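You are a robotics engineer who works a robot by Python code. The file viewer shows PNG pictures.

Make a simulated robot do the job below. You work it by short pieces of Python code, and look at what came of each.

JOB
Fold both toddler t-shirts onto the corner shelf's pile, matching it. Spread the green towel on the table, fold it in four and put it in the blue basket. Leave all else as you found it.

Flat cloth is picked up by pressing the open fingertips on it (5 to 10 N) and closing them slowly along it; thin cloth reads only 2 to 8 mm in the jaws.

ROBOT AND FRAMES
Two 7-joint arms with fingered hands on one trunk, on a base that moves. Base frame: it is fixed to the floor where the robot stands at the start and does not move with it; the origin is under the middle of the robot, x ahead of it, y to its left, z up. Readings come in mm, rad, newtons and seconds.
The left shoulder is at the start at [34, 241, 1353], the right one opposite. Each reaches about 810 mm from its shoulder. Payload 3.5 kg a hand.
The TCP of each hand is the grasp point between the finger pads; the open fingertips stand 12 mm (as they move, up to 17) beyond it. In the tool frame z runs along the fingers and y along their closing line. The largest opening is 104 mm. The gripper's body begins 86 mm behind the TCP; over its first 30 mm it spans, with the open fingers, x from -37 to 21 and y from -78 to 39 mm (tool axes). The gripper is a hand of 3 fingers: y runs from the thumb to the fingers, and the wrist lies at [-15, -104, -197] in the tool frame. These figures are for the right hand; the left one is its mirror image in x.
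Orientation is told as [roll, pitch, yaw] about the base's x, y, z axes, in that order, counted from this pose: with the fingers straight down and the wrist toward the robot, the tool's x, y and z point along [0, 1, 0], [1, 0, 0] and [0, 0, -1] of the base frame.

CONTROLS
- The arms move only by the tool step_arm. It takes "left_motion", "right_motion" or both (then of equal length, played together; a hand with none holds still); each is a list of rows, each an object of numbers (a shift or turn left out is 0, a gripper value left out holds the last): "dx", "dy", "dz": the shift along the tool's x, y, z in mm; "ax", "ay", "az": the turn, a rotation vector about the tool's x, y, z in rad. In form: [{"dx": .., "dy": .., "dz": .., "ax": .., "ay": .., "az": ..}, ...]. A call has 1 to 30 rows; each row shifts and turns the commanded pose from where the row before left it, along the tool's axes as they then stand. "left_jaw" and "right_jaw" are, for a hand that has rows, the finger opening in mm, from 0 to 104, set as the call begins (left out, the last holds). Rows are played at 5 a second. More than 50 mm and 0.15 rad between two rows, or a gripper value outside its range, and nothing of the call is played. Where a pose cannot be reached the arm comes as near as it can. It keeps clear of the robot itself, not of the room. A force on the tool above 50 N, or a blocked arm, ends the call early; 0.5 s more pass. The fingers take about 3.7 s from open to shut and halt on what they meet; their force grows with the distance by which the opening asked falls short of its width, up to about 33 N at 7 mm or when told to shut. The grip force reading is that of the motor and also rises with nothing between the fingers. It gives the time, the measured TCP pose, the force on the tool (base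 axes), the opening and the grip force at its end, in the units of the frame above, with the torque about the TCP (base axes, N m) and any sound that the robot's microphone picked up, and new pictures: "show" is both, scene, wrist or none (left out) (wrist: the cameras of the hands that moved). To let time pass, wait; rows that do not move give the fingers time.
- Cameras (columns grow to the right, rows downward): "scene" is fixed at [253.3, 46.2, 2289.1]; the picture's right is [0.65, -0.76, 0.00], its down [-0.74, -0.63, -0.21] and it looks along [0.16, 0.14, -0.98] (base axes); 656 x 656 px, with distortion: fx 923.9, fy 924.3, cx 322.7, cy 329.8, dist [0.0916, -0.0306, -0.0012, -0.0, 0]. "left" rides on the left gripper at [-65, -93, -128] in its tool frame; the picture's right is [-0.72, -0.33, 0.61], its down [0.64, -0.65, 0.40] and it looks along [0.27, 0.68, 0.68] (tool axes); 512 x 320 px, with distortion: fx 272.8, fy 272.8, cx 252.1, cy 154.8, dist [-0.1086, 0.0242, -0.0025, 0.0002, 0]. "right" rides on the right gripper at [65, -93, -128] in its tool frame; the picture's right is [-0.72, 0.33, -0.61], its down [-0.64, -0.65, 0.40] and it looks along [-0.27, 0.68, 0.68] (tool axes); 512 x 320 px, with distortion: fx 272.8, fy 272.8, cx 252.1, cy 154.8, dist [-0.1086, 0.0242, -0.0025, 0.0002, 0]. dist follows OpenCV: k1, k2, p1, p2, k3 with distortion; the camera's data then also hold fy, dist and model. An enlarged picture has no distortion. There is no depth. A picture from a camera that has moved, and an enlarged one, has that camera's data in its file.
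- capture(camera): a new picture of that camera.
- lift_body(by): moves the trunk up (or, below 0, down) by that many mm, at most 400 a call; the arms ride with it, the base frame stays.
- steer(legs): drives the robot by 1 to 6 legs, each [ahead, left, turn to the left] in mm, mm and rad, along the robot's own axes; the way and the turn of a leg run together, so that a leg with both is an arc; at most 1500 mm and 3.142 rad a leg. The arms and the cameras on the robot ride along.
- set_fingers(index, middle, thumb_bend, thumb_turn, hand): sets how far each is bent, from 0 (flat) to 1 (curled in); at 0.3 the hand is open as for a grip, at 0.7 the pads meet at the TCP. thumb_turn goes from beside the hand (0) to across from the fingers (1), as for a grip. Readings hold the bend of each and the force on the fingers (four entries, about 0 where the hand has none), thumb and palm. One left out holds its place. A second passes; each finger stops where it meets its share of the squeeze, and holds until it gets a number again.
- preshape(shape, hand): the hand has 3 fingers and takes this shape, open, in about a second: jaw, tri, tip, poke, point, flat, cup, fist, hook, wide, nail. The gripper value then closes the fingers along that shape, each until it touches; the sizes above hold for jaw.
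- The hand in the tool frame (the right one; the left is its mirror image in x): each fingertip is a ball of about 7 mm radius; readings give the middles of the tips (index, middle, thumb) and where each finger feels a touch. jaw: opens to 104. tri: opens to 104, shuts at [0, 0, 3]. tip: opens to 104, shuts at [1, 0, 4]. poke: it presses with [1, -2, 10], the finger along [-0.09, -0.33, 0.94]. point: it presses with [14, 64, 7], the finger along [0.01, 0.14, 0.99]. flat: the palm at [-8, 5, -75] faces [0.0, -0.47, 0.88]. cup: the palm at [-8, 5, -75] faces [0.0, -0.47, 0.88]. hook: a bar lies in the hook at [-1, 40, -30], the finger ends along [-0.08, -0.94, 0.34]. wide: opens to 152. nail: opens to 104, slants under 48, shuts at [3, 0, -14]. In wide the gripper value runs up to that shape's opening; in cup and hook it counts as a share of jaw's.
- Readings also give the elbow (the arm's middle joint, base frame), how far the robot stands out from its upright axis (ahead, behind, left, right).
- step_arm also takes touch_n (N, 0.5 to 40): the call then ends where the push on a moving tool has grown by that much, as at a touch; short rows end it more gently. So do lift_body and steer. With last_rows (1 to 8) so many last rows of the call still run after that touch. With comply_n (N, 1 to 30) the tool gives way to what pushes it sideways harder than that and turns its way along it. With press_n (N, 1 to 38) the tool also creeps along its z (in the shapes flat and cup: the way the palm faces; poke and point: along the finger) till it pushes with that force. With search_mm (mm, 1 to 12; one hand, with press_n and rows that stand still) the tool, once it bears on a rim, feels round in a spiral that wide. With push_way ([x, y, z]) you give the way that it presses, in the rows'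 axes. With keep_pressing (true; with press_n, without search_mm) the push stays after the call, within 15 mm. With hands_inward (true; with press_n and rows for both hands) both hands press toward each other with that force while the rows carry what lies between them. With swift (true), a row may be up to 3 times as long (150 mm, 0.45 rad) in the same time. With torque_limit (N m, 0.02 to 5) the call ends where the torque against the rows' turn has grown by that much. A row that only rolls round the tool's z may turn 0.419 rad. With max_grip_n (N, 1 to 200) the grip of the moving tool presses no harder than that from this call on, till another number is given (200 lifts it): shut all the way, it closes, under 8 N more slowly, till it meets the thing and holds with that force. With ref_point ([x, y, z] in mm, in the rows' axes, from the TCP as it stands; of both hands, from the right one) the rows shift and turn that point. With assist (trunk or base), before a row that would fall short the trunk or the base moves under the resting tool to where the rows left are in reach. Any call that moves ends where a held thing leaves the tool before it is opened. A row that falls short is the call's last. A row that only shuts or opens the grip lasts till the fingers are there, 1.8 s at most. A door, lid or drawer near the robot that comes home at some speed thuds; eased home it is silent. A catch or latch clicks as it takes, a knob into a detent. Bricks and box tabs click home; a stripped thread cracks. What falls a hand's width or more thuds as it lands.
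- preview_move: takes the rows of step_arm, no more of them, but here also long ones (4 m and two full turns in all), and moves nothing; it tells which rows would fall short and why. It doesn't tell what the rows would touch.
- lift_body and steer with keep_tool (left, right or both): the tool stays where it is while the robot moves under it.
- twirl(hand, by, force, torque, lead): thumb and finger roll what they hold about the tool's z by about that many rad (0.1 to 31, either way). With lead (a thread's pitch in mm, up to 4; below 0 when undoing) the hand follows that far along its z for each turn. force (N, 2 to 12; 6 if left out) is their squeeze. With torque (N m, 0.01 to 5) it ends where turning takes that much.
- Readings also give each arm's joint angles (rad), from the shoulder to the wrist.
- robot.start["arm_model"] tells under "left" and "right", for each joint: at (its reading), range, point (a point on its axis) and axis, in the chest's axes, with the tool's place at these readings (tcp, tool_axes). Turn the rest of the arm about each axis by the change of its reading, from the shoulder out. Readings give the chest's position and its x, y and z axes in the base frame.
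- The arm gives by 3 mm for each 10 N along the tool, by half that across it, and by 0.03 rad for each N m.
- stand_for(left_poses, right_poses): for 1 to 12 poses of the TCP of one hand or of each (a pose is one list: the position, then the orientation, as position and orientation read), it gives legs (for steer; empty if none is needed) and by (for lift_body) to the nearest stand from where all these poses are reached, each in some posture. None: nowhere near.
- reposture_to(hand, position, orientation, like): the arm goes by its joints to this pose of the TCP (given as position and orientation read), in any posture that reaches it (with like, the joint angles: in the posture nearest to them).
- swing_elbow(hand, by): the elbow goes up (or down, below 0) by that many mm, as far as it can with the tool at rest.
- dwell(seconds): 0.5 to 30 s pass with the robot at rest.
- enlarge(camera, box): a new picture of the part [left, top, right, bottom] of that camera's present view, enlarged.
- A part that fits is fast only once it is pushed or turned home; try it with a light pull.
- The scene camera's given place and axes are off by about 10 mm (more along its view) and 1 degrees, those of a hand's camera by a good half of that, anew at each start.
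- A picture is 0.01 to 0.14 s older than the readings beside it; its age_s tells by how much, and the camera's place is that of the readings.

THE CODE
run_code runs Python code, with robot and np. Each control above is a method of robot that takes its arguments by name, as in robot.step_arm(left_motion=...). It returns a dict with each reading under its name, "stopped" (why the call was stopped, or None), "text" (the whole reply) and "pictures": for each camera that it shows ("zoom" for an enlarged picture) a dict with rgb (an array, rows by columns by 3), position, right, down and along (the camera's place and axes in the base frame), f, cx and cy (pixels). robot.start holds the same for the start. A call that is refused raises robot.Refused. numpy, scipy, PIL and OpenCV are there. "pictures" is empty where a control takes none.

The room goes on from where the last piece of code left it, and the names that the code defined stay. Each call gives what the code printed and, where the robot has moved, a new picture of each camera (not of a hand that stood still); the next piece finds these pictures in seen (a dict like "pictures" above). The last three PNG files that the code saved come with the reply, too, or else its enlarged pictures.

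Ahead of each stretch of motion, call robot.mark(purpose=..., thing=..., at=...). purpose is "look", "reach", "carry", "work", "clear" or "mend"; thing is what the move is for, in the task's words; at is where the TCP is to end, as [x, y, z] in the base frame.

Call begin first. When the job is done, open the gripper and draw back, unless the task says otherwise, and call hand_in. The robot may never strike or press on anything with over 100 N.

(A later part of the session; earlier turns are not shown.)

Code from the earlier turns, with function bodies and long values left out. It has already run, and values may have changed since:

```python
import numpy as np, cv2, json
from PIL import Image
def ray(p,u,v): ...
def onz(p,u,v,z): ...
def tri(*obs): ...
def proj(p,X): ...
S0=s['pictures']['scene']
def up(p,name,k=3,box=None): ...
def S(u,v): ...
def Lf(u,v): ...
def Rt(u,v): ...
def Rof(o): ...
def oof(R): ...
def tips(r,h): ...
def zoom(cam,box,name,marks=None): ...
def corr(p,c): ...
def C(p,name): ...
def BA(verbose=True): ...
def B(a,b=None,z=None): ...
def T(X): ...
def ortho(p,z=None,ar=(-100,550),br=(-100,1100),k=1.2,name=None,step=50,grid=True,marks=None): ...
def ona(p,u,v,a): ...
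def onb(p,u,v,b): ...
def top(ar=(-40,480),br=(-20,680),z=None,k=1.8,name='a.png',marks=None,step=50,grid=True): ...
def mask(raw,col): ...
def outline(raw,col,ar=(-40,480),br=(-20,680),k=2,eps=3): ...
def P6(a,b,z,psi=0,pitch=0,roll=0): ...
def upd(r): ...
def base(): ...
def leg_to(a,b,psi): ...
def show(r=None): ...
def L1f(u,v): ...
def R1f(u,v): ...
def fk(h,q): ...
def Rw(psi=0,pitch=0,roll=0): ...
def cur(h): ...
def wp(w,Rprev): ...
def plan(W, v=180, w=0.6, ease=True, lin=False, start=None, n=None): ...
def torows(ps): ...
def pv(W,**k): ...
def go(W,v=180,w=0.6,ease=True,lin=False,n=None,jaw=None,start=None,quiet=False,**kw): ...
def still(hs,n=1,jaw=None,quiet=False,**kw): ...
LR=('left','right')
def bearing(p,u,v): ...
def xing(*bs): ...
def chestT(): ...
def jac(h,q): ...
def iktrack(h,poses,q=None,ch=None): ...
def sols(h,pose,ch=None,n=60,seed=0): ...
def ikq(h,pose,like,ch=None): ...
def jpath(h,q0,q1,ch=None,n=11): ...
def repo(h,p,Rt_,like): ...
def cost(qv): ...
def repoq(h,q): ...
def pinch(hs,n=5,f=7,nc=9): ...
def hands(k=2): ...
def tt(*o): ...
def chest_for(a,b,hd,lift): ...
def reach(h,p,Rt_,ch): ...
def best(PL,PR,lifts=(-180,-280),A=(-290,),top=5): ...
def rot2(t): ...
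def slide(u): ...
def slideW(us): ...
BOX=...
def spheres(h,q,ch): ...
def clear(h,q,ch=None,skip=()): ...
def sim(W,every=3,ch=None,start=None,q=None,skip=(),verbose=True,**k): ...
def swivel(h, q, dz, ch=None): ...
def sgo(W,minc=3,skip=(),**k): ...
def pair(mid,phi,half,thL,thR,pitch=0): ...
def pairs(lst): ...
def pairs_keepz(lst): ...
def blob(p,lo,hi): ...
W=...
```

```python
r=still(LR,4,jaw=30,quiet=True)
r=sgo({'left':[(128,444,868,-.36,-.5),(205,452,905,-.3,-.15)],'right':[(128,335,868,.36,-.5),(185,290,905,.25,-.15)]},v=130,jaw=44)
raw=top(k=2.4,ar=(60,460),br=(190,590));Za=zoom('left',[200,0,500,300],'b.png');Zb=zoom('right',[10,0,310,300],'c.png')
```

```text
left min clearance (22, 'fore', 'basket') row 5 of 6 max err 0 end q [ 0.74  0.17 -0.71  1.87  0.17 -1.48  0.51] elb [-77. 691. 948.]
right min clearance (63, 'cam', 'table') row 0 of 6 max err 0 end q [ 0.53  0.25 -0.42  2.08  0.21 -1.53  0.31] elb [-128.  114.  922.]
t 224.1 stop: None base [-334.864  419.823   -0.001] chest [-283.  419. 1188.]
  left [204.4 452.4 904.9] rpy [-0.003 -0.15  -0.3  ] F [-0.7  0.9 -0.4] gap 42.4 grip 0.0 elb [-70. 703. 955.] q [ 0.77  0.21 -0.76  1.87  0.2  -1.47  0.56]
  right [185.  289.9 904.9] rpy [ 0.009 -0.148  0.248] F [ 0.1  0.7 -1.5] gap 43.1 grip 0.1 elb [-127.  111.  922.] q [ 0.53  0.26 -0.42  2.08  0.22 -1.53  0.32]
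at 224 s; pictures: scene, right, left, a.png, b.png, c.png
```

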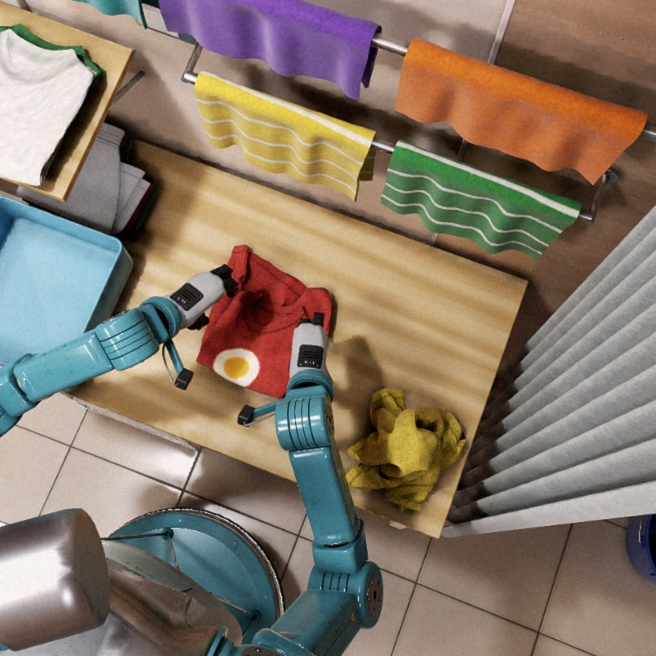

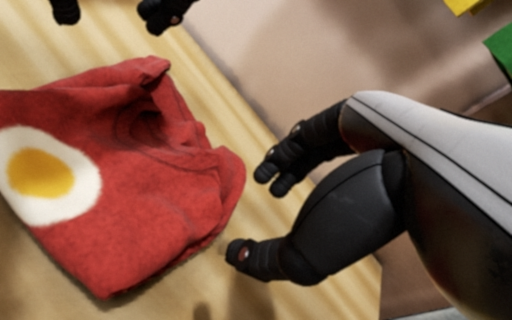

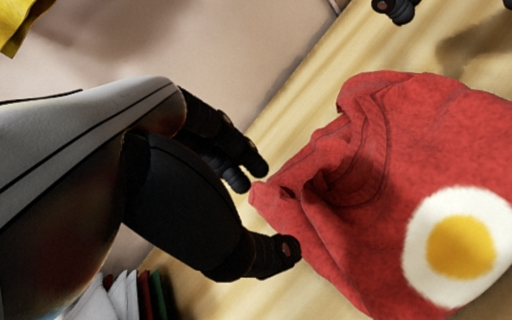

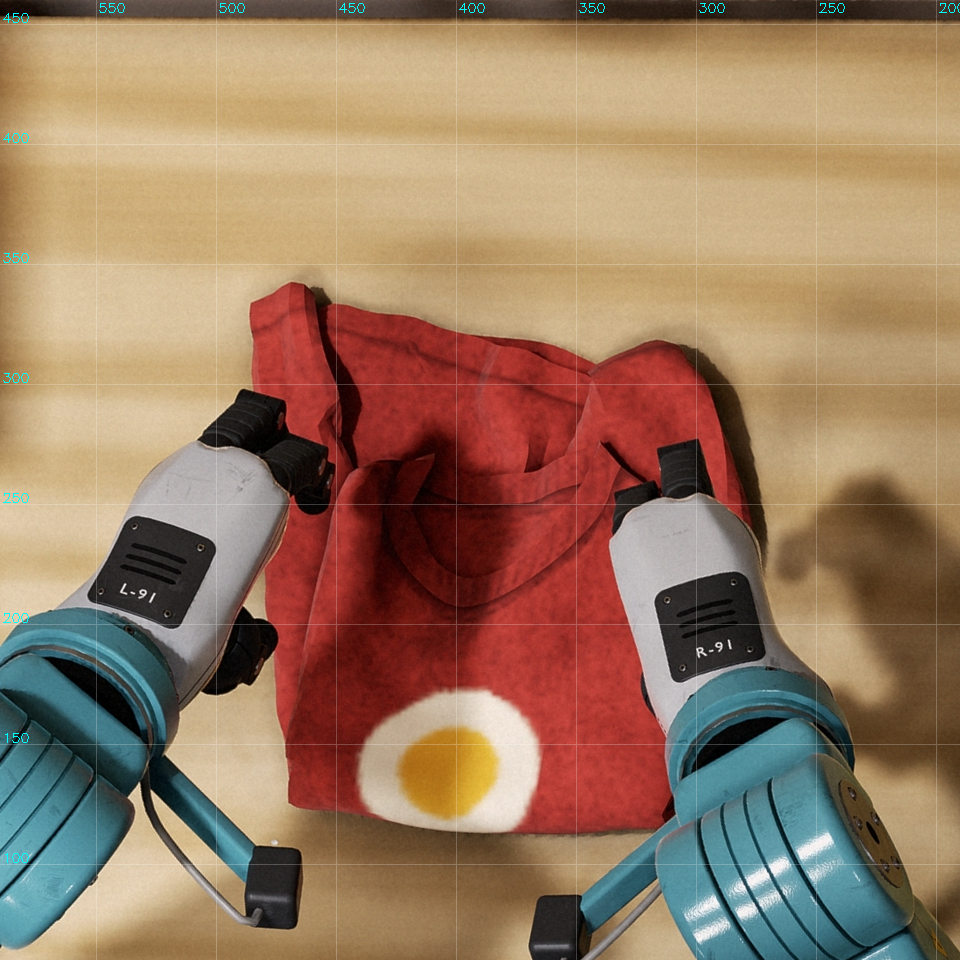

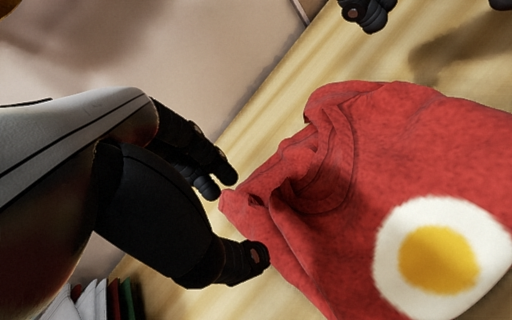

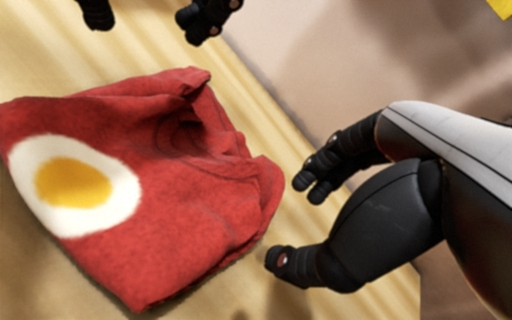

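```python
def hmap(views,ar,br,zs,k=1.5,win=13,name='a.png'):
    def feat(p):
        g=p['rgb'].astype(np.float32).max(2);return {**p,'rgb':np.log(g+8)}
    V=[feat(p) for p in views];H=int((ar[1]-ar[0])*k);W_=int((br[1]-br[0])*k);sc=[];cols=[]
    for z in zs:
        I=[ortho(p,z,ar,br,k,grid=False) for p in V];M=[cv2.erode((i>1).astype(np.uint8),np.ones((7,7))) for i in I]
        I=[cv2.GaussianBlur(i,(0,0),1.0)-cv2.GaussianBlur(i,(0,0),4) for i in I];I=[np.clip(i,-.06,.06) for i in I]
        bl=lambda x:cv2.GaussianBlur(x,(0,0),win/2.)
        t=np.zeros((H,W_),np.float32)
        for j in range(1,len(I)):
            c=bl(I[0]*I[j])/np.sqrt(bl(I[0]**2)*bl(I[j]**2)+1e-9);t+=np.maximum(c,0)**2*M[j]*M[0]
        sc.append(t)
    sc=np.array(sc);Z=np.array(zs)[sc.argmax(0)];Q=sc.max(0)
    im=cv2.applyColorMap(((Z-zs[0])/(zs[-1]-zs[0])*255).astype(np.uint8),cv2.COLORMAP_TURBO)[...,::-1].copy();im[Q<.12]=0
    im=cv2.resize(im,None,fx=2,fy=2,interpolation=cv2.INTER_NEAREST)
    for a in range(int(ar[0])+15,int(ar[1]),20):
        for b in range(int(br[0])+15,int(br[1]),20):
            y,x=int((ar[1]-a)*k),int((br[1]-b)*k)
            if Q[y,x]>=.12: cv2.putText(im,'%d'%(Z[y,x]-zs[0]),(2*x-10,2*y+4),0,.45,(255,255,255),1)
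    for a in range(int(ar[0])+15,int(ar[1]),20): cv2.putText(im,str(a),(0,int(2*(ar[1]-a)*k)+4),0,.4,(0,255,255),1)
    for b in range(int(br[0])+15,int(br[1]),20): cv2.putText(im,str(b),(int(2*(br[1]-b)*k)-12,10),0,.4,(0,255,255),1)
    Image.fromarray(im).save(name);return Z,Q
def szoom(ar,br,z=820):
    c=proj(C(S0,'scene'),[B(a,b,z) for a in ar for b in br]);lo=np.clip(c.min(0),0,656);hi=np.clip(c.max(0),0,656)
    return robot.enlarge(camera='scene',box=[int(lo[0]),int(lo[1]),int(hi[0]),int(hi[1])])['pictures']['zoom']
Zc=szoom((130,330),(280,480));Image.fromarray(Zc['rgb']).save('b.png')
Z,Q=hmap([C(Zc,'scene'),C(Za,'left'),C(Zb,'right')],(95,365),(255,515),np.arange(800,862,1.5))
```

```text
at 224 s; pictures: b.png, a.png
```

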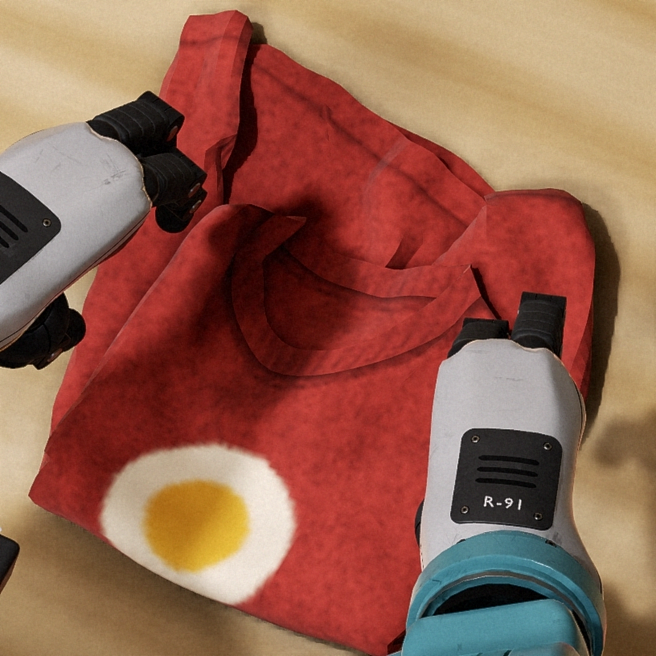

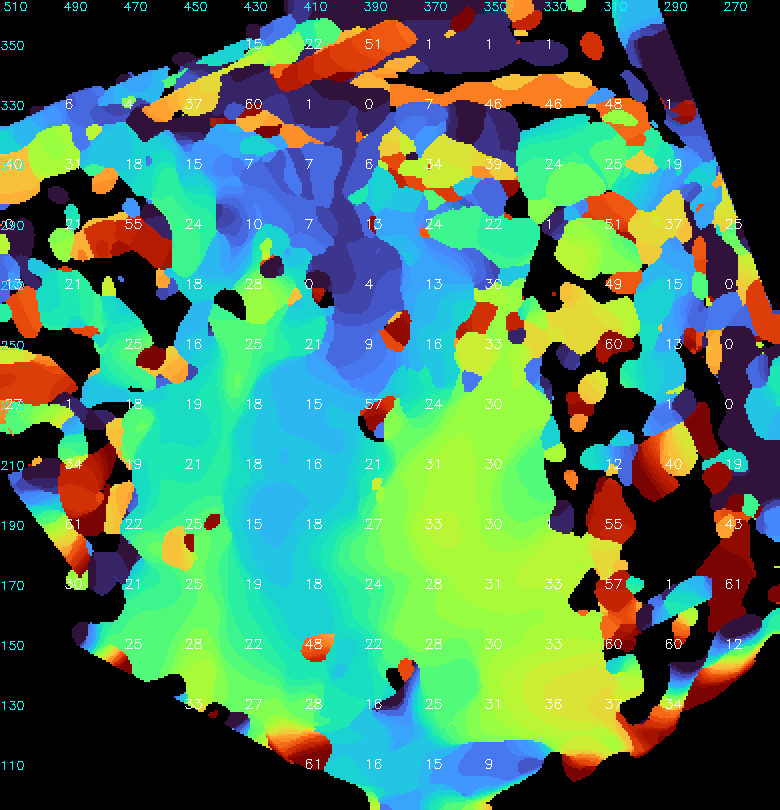

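```python
robot.mark(purpose='mend',thing='red t-shirt: take it by both shoulders',at=list(B(252,432,825)))
r=sgo({'left':[(248,434,868,-.42,0),(251,432,825,-.42,0)],'right':[(230,308,868,.15,0),(232,310,833,.15,0)]},v=100,jaw=42)
r=still(LR,9,jaw=0)
r=sgo({'left':[(246,434,885,-.42,-.1)],'right':[(230,310,890,.15,-.1)]},v=80)
hands();raw=top(k=2.4,ar=(60,460),br=(190,590))
```

```text
left min clearance (20, 'elbow', 'basket') row 2 of 7 max err 0 end q [ 0.87  0.1  -0.79  1.37  0.35 -1.23  0.36] elb [-47. 669. 973.]
right min clearance (93, 'fore', 'table') row 7 of 7 max err 0 end q [ 0.64  0.14 -0.49  1.66  0.13 -1.42  0.37] elb [-97. 150. 933.]
t 226.0 stop: None base [-334.864  419.823   -0.001] chest [-283.  419. 1187.]
  left [252.  432.6 824.9] rpy [ 0.002  0.    -0.419] F [-0.2  1.   0.9] gap 41.9 grip 0.0 elb [-42. 675. 978.] q [ 0.9   0.12 -0.84  1.37  0.38 -1.21  0.4 ]
  right [232.3 309.7 832.9] rpy [-0.005 -0.003  0.147] F [ 0.8 -0.4 -0.6] gap 42.7 grip 0.1 elb [-88. 129. 942.] q [ 0.69  0.22 -0.59  1.66  0.19 -1.4   0.47]
t 230.1 stop: None base [-334.864  419.823   -0.001] chest [-283.  419. 1187.]
  left [252.  432.6 825.2] rpy [ 0.002  0.    -0.417] F [-0.   0.5  1.3] gap 0.0 grip 32.8 elb [-42. 675. 978.] q [ 0.9   0.12 -0.84  1.37  0.38 -1.21  0.4 ]
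  right [232.1 309.5 833. ] rpy [-0.005 -0.003  0.147] F [ 0.7 -0.1 -0.5] gap 0.0 grip 32.8 elb [-88. 129. 942.] q [ 0.69  0.22 -0.59  1.66  0.19 -1.4   0.47]
left min clearance (22, 'elbow', 'basket') row 0 of 5 max err 0 end q [ 0.9   0.18 -0.81  1.59  0.37 -1.3   0.45] elb [-41. 692. 981.]
right min clearance (99, 'elbow', 'table') row 0 of 5 max err 0 end q [ 0.71  0.24 -0.57  1.82  0.19 -1.49  0.49] elb [-84. 122. 947.]
t 231.6 stop: None base [-334.864  419.823   -0.001] chest [-283.  418. 1187.]
  left [246.2 433.7 884.7] rpy [ 0.002 -0.103 -0.417] F [-0.6 -0.3  0.1] gap 0.0 grip 32.9 elb [-43. 691. 980.] q [ 0.9   0.18 -0.8   1.59  0.36 -1.3   0.44]
  right [230.3 310.4 890. ] rpy [ 0.002 -0.101  0.152] F [ 0.7  0.4 -0.4] gap 0.0 grip 3.3 elb [-85. 122. 946.] q [ 0.7   0.24 -0.56  1.82  0.19 -1.48  0.48]
at 232 s; pictures: scene, right, left, h.png, a.png
```

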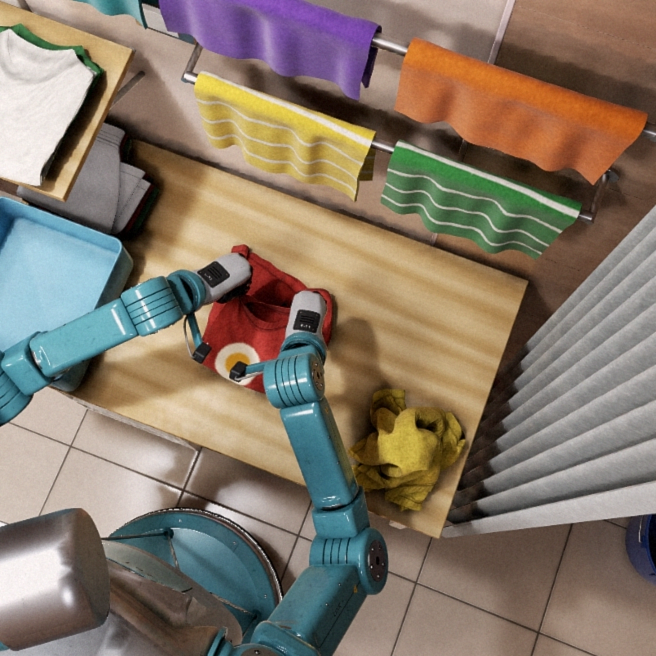

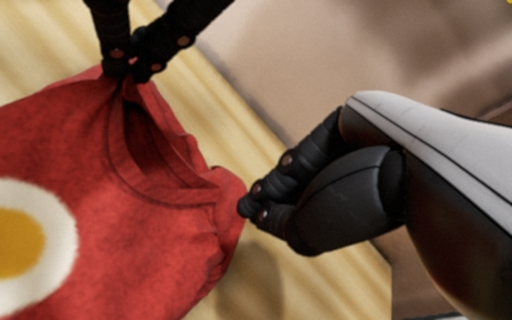

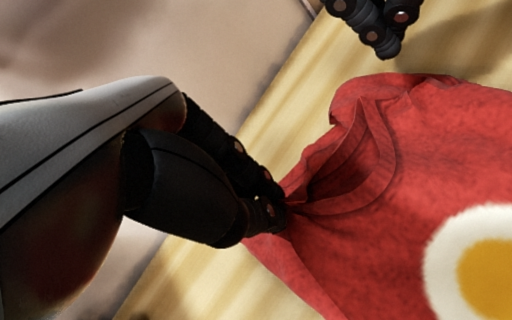

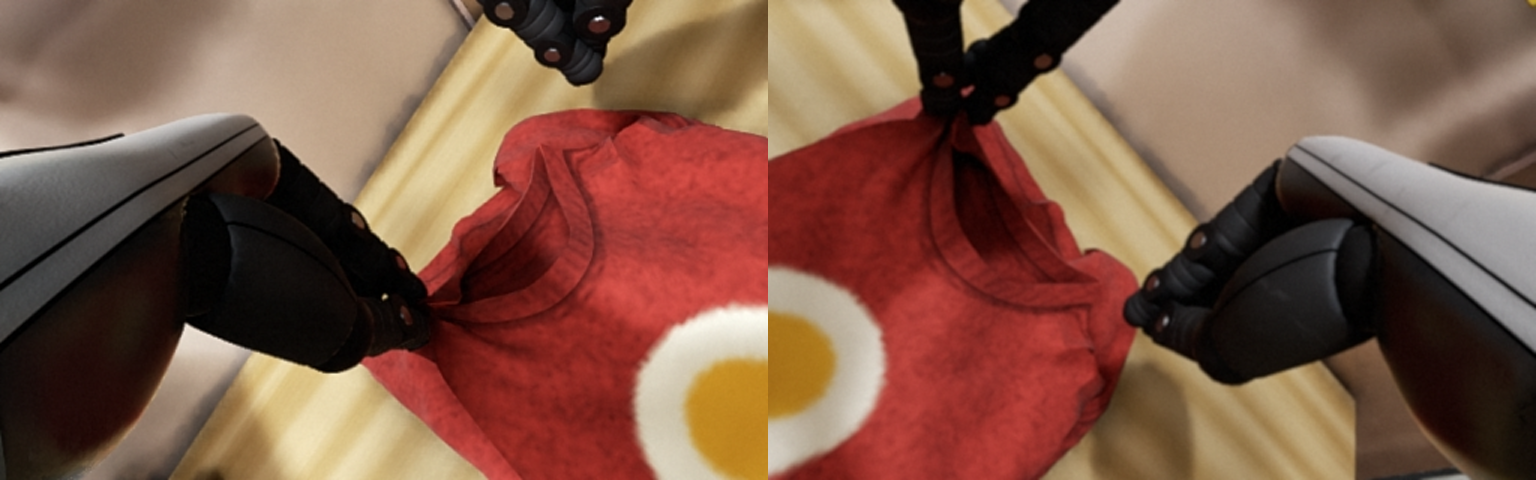

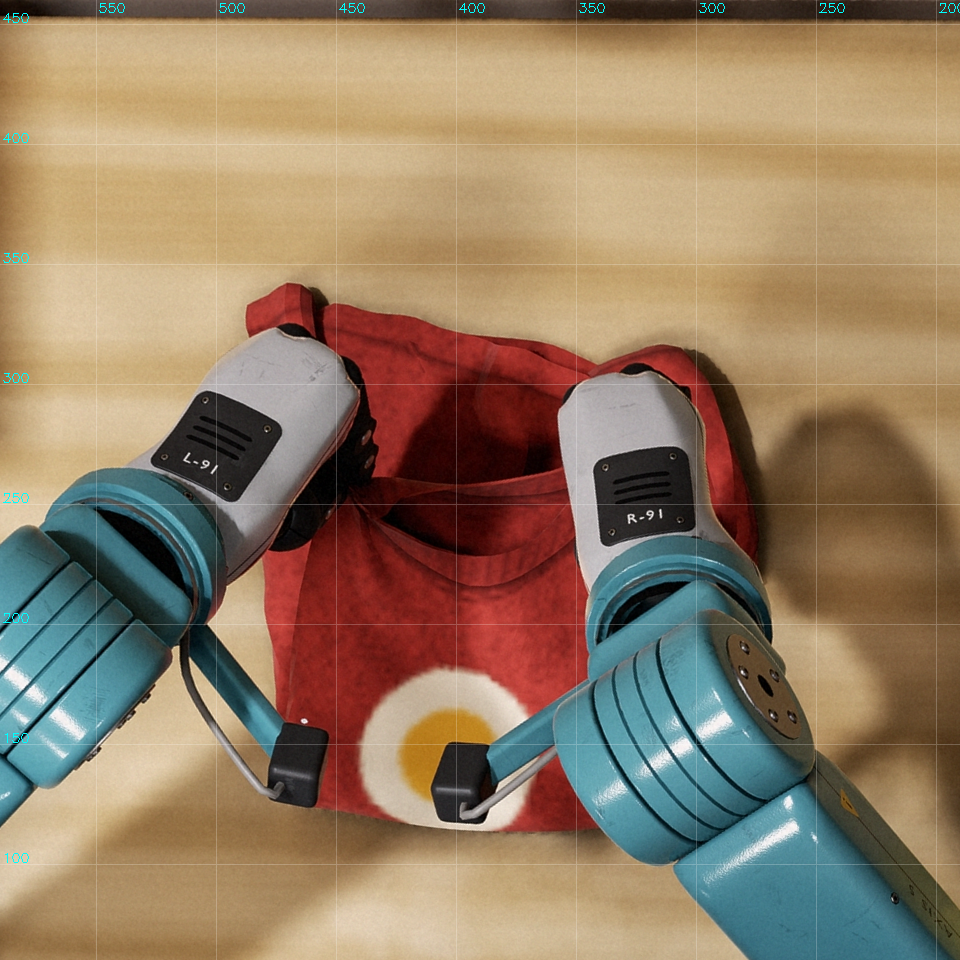

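```python
Lq,Rq=seen['left'],seen['right']
print('neck R',tt((Lq,'left',364,97),(Rq,'right',219,188)))
Za=zoom('left',[300,40,460,200],'b.png');Zb=zoom('right',[130,140,290,300],'c.png')
Z,Q=hmap([C(Zb,'right'),C(Za,'left')],(155,315),(255,395),np.arange(800,862,1.),k=2.5,win=14)
```

```text
neck R (array([256., 330., 849.]), [0.2, 0.2])
at 232 s; pictures: b.png, c.png, a.png
```

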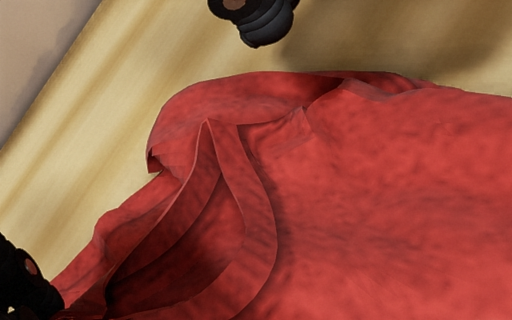

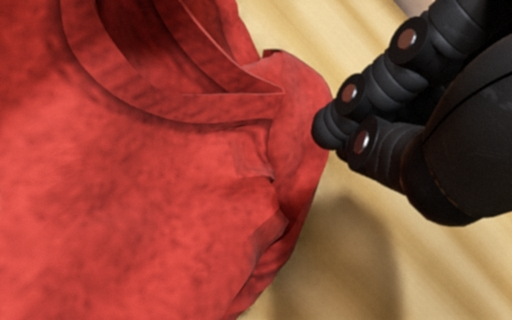

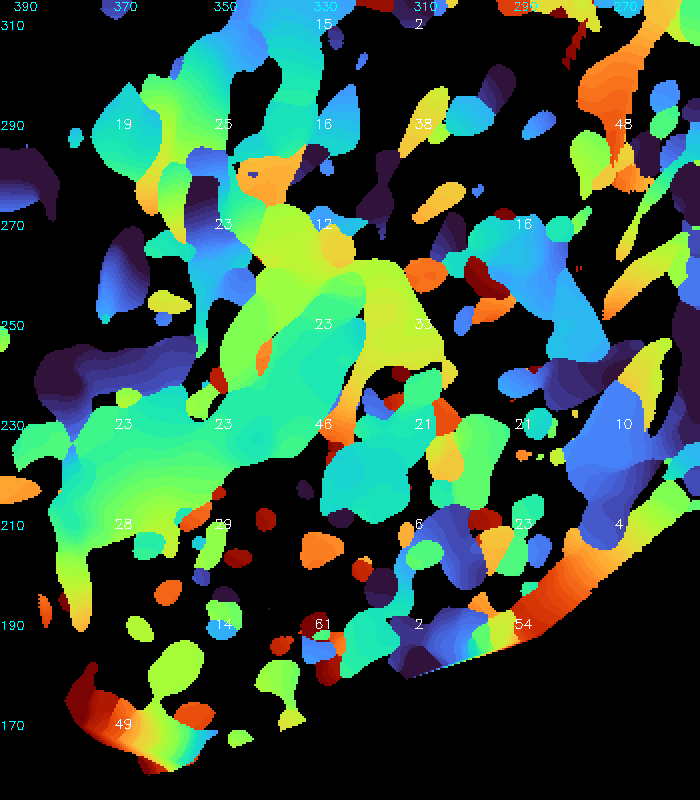

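```python
print(tt((Za,'left',300,105),(Zb,'right',272,180)),tt((Za,'left',345,78),(Zb,'right',287,218)),tt((Za,'left',240,125),(Zb,'right',272,120)))
r=still(['right'],4,jaw=48,quiet=True)
r=sgo({'right':[(236,316,865,.1,0),(237,317,829,.1,0)]},v=70)
r=still(['right'],10,jaw=0)
r=sgo({'left':[(236,436,905,-.42,-.15)],'right':[(228,318,905,.15,-.15)]},v=80)
hands()
```

```text
(array([244., 303., 824.]), [1.5, 1.5]) (array([234., 289., 824.]), [0.6, 0.6]) (array([257., 322., 834.]), [0.4, 0.4])
right min clearance (95, 'hand', 'table') row 6 of 6 max err 0 end q [ 0.7   0.18 -0.6   1.62  0.15 -1.41  0.51] elb [-85. 140. 942.]
t 235.1 stop: None base [-334.864  419.823   -0.001] chest [-283.  418. 1187.]
  left [246.2 433.7 884.6] rpy [ 0.002 -0.101 -0.418] F [-1.2  0.2 -0.3] gap 0.0 grip 32.5 elb [-42. 691. 980.] q [ 0.9   0.18 -0.8   1.59  0.36 -1.31  0.44]
  right [236.9 316.7 828.7] rpy [ 0.002 -0.002  0.1  ] F [ 1.2  0.4 -0.1] gap 47.6 grip 0.0 elb [-80. 128. 949.] q [ 0.73  0.22 -0.66  1.62  0.19 -1.4   0.57]
t 239.9 stop: None base [-334.864  419.823   -0.001] chest [-283.  418. 1187.]
  left [246.2 433.7 884.5] rpy [ 0.002 -0.101 -0.418] F [-1.4  0.4 -0.1] gap 0.0 grip 33.1 elb [-42. 691. 980.] q [ 0.9   0.18 -0.8   1.59  0.36 -1.31  0.44]
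  right [237.1 316.8 829.1] rpy [ 0.002 -0.002  0.1  ] F [ 1.2  0.8 -0.5] gap 0.0 grip 32.9 elb [-80. 128. 949.] q [ 0.73  0.22 -0.66  1.62  0.19 -1.4   0.57]
left min clearance (23, 'elbow', 'basket') row 2 of 6 max err 0 end q [ 0.88  0.21 -0.79  1.7   0.35 -1.34  0.47] elb [-46. 701. 976.]
right min clearance (95, 'hand', 'table') row 0 of 6 max err 0 end q [ 0.74  0.28 -0.64  1.88  0.19 -1.48  0.57] elb [-79. 111. 953.]
t 241.6 stop: None base [-334.864  419.823   -0.001] chest [-283.  418. 1187.]
  left [236.3 436.9 905.3] rpy [-0.    -0.15  -0.426] F [-0.3  0.6 -0.2] gap 0.0 grip 33.4 elb [-46. 702. 977.] q [ 0.88  0.21 -0.79  1.7   0.35 -1.33  0.46]
  right [227.6 318.  905.1] rpy [-0.005 -0.148  0.149] F [ 0.1  0.2 -0.9] gap 0.0 grip 33.0 elb [-79. 113. 953.] q [ 0.74  0.27 -0.63  1.88  0.18 -1.49  0.56]
at 242 s; pictures: scene, right, left, h.png
```

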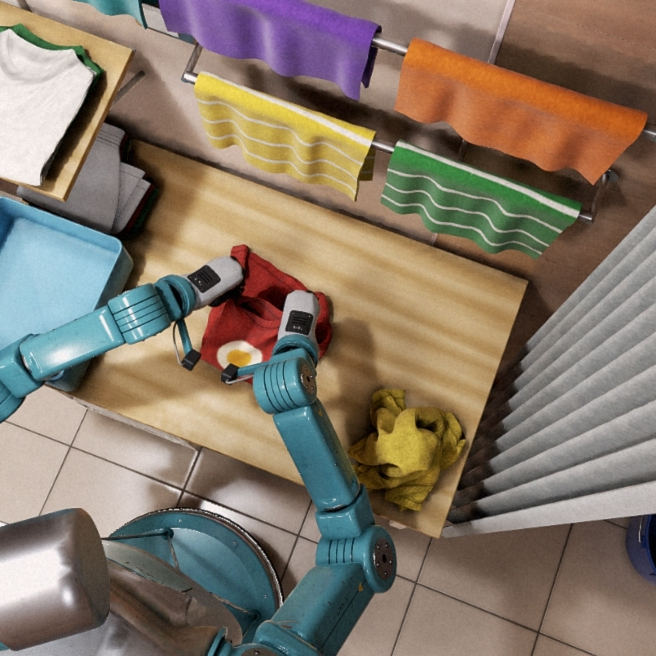

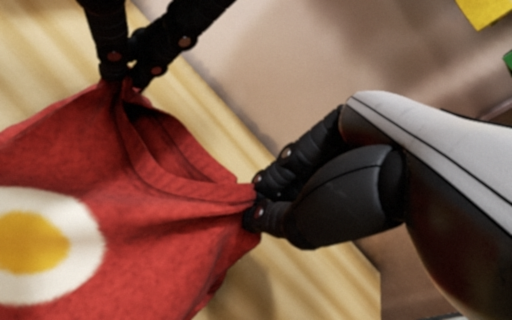

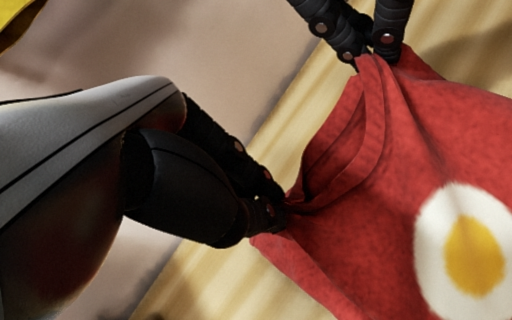

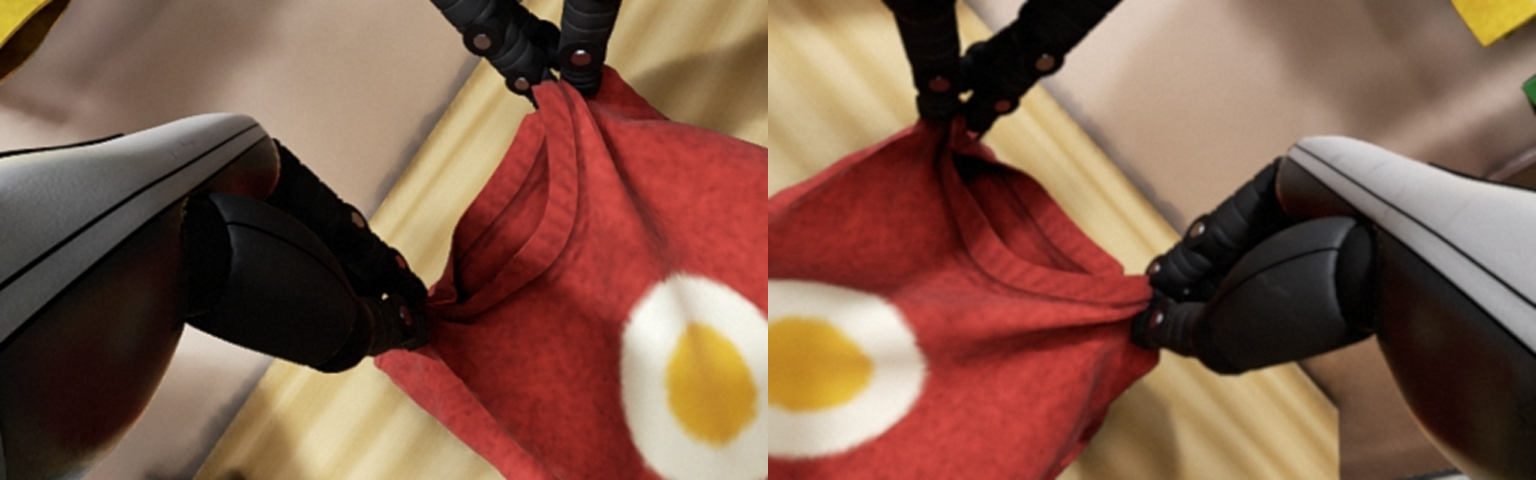

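```python
import inspect
print(BOX)
show()
p=robot.capture(camera='scene')
from PIL import Image
Image.fromarray(p['pictures']['scene']['rgb']).resize((1312,1312),Image.LANCZOS).save('s.png')
hands()
```

```text
{'shelf': ([222, 646, 1112], [460, 870, 1137]), 'pile': ([230, 662, 1137], [430, 835, 1175]), 'strut': ([380, 650, 1020], [460, 680, 1115]), 'basket': ([0, 630, 800], [256, 852, 898]), 'shorts': ([262, 645, 800], [450, 860, 860]), 'towelY': ([372, 272, 1066], [430, 525, 1252]), 'towelG': ([374, -10, 1070], [430, 256, 1252]), 'upper': ([376, 0, 1352], [440, 830, 1490]), 'curtain': ([42, -110, 0], [460, -48, 2200]), 'wall': ([455, -500, 0], [500, 2000, 2500]), 'switch': ([442, 545, 1200], [460, 630, 1290]), 'table': ([0, 0, 770], [450, 860, 800]), 'unit': ([5, 500, 0], [440, 880, 780])}
t 241.6 stop: None base [-334.864  419.823   -0.001] chest [-283.  418. 1187.]
  left [236.3 436.9 905.3] rpy [-0.    -0.15  -0.426] F [-0.3  0.6 -0.2] gap 0.0 grip 33.4 elb [-46. 702. 977.] q [ 0.88  0.21 -0.79  1.7   0.35 -1.33  0.46]
  right [227.6 318.  905.1] rpy [-0.005 -0.148  0.149] F [ 0.1  0.2 -0.9] gap 0.0 grip 33.0 elb [-79. 113. 953.] q [ 0.74  0.27 -0.63  1.88  0.18 -1.49  0.56]
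at 242 s; pictures: s.png, h.png
```

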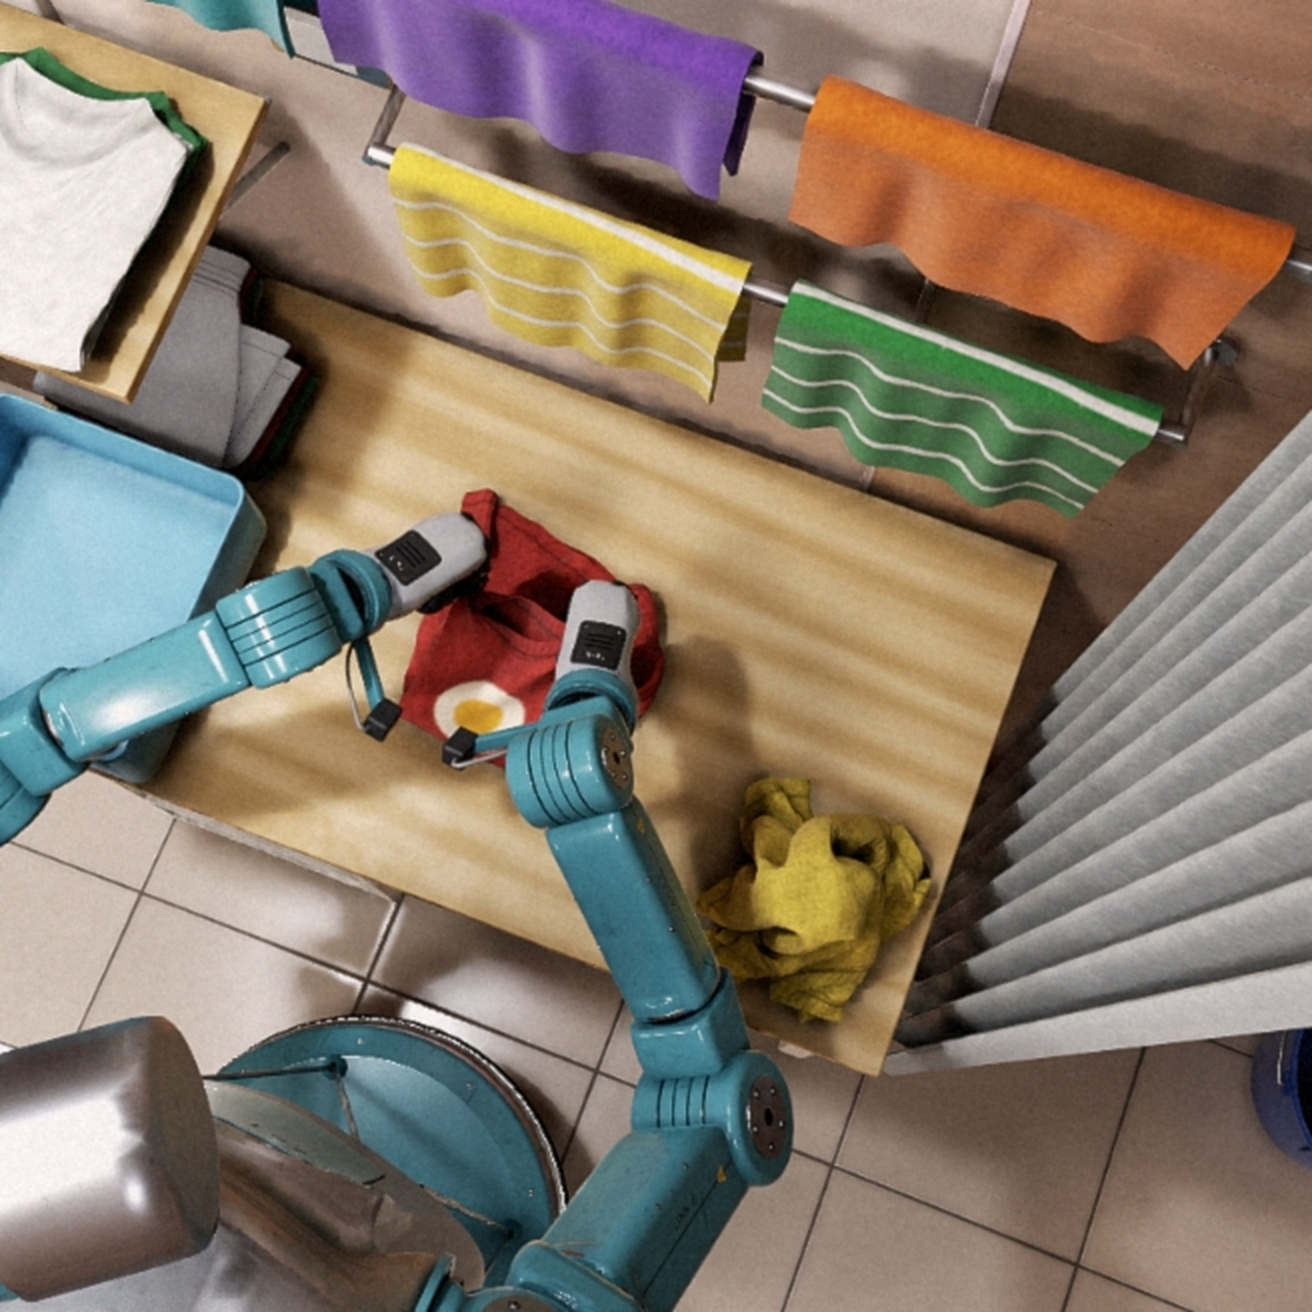

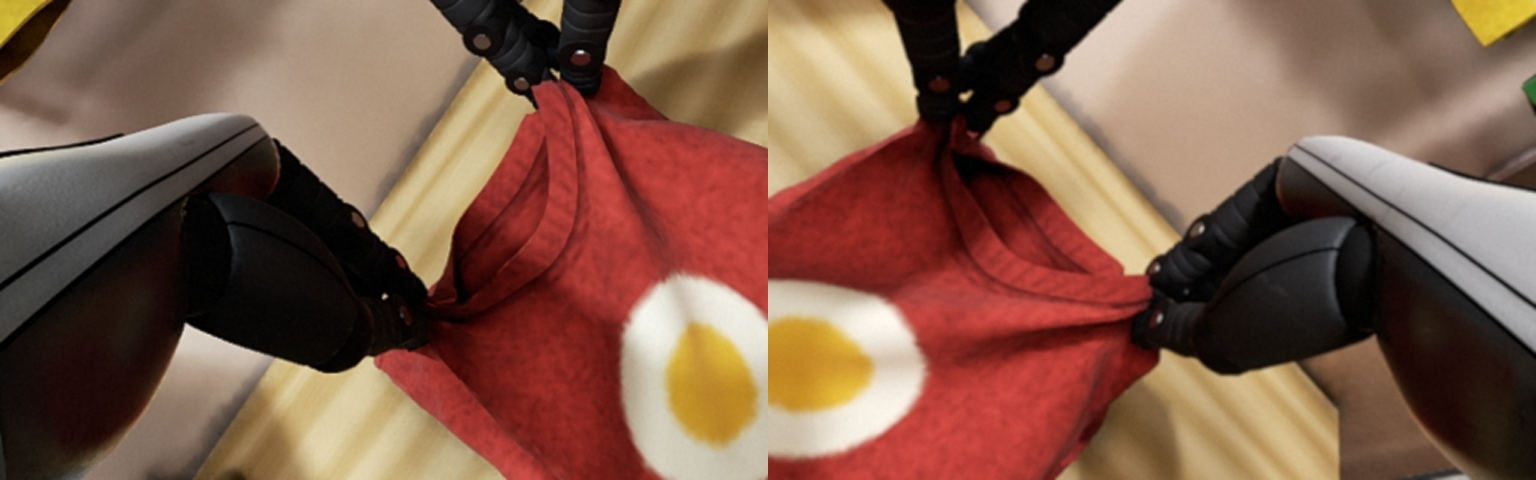

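```python
W={'left':[(270,440,1040,-0.42,-0.4,0),(315,440,1195,-0.42,-0.65,0)],'right':[(270,316,1040,0.3,-0.4,0),(315,316,1195,0.35,-0.65,0)]}
r=sim(W)
print(type(r))
zoom('left',[200,0,512,240],'zl.png');zoom('right',[0,0,312,240],'zr.png')
szoom((80,380),(230,520),850)
```

```text
left min clearance (23, 'elbow', 'basket') row 0 of 10 max err 0 end q [ 1.29  0.15 -0.58  1.68  0.41 -1.28  0.41] elb [  21.  689. 1084.]
   0 [236. 437. 905.] elb [-47. 701. 977.] q [ 0.88  0.21 -0.79  1.7   0.35 -1.33  0.46] err 0 0.0 (23, 'elbow', 'basket')
   3 [256. 439. 985.] elb [-30. 705. 997.] q [ 0.96  0.22 -0.73  1.79  0.36 -1.36  0.47] err 0 0.0 (35, 'elbow', 'basket')
   6 [ 281.  440. 1082.] elb [  -5.  701. 1031.] q [ 1.1   0.2  -0.66  1.8   0.38 -1.35  0.45] err 0 0.0 (61, 'fing', 'towelY')
   9 [ 310.  440. 1179.] elb [  18.  691. 1076.] q [ 1.26  0.16 -0.59  1.7   0.4  -1.3   0.41] err 0 0.0 (43, 'fing', 'towelY')
   10 [ 315.  440. 1195.] elb [  21.  689. 1084.] q [ 1.29  0.15 -0.58  1.68  0.41 -1.28  0.41] err 0 0.0 (41, 'fing', 'towelY')
right min clearance (41, 'fing', 'towelY') row 10 of 10 max err 0 end q [ 1.22  0.26 -0.43  1.78  0.45 -1.34  0.32] elb [   9.  113. 1067.]
   0 [228. 318. 905.] elb [-79. 113. 953.] q [ 0.74  0.27 -0.63  1.87  0.18 -1.49  0.56] err 0 0.0 (104, 'elbow', 'table')
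   3 [253. 316. 985.] elb [-55. 104. 977.] q [ 0.85  0.3  -0.57  1.93  0.28 -1.46  0.47] err 0 0.0 (79, 'fing', 'towelY')
   6 [ 283.  316. 1082.] elb [ -24.  103. 1013.] q [ 1.01  0.29 -0.49  1.9   0.38 -1.41  0.39] err 0 0.0 (61, 'fing', 'towelY')
   9 [ 310.  316. 1179.] elb [   4.  111. 1059.] q [ 1.19  0.26 -0.44  1.8   0.44 -1.35  0.33] err 0 0.0 (43, 'fing', 'towelY')
   10 [ 315.  316. 1195.] elb [   9.  113. 1067.] q [ 1.22  0.26 -0.43  1.78  0.45 -1.34  0.32] err 0 0.0 (41, 'fing', 'towelY')
<class 'dict'>
at 242 s; pictures: zl.png, zr.png
```

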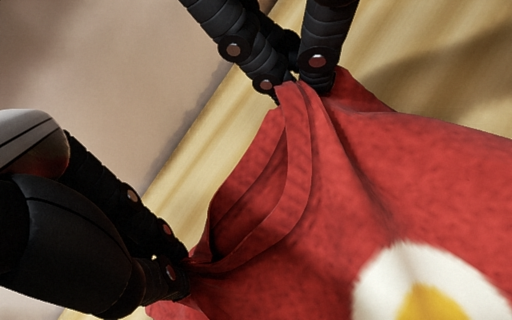

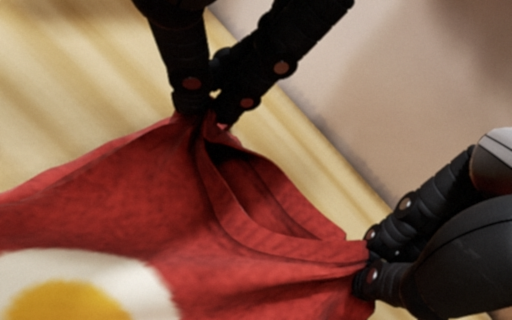

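```python
robot.mark(purpose='work',thing='red t-shirt (lift to straighten)',at=list(B(315,378,1190)))
W={'left':[(275,440,1040,-0.42,-0.4,0),(315,441,1190,-0.42,-0.65,0)],'right':[(272,316,1040,0.3,-0.4,0),(315,315,1190,0.35,-0.65,0)]}
sgo(W,v=170)
p=robot.capture(camera='scene')
Image.fromarray(p['pictures']['scene']['rgb']).resize((1312,1312),Image.LANCZOS).save('s.png')
hands()
```

```text
left min clearance (23, 'elbow', 'basket') row 0 of 10 max err 0 end q [ 1.28  0.16 -0.58  1.69  0.4  -1.27  0.41] elb [  20.  690. 1080.]
right min clearance (41, 'fing', 'towelY') row 10 of 10 max err 0 end q [ 1.2   0.26 -0.43  1.79  0.45 -1.33  0.32] elb [   7.  111. 1063.]
t 244.2 stop: None base [-334.864  419.823   -0.001] chest [-283.  418. 1187.]
  left [ 313.6  440.9 1190.6] rpy [-0.002 -0.653 -0.419] F [-4.4 -1.4 -1.7] gap 0.0 grip 32.5 elb [  21.  704. 1089.] q [ 1.31  0.21 -0.65  1.7   0.44 -1.25  0.47]
  right [ 314.9  314.9 1189.8] rpy [ 0.004 -0.651  0.348] F [ 0.5  0.5 -0.8] gap 0.0 grip 32.6 elb [   6.  109. 1064.] q [ 1.21  0.27 -0.44  1.79  0.45 -1.33  0.33]
at 246 s; pictures: scene, right, left, s.png, h.png
```

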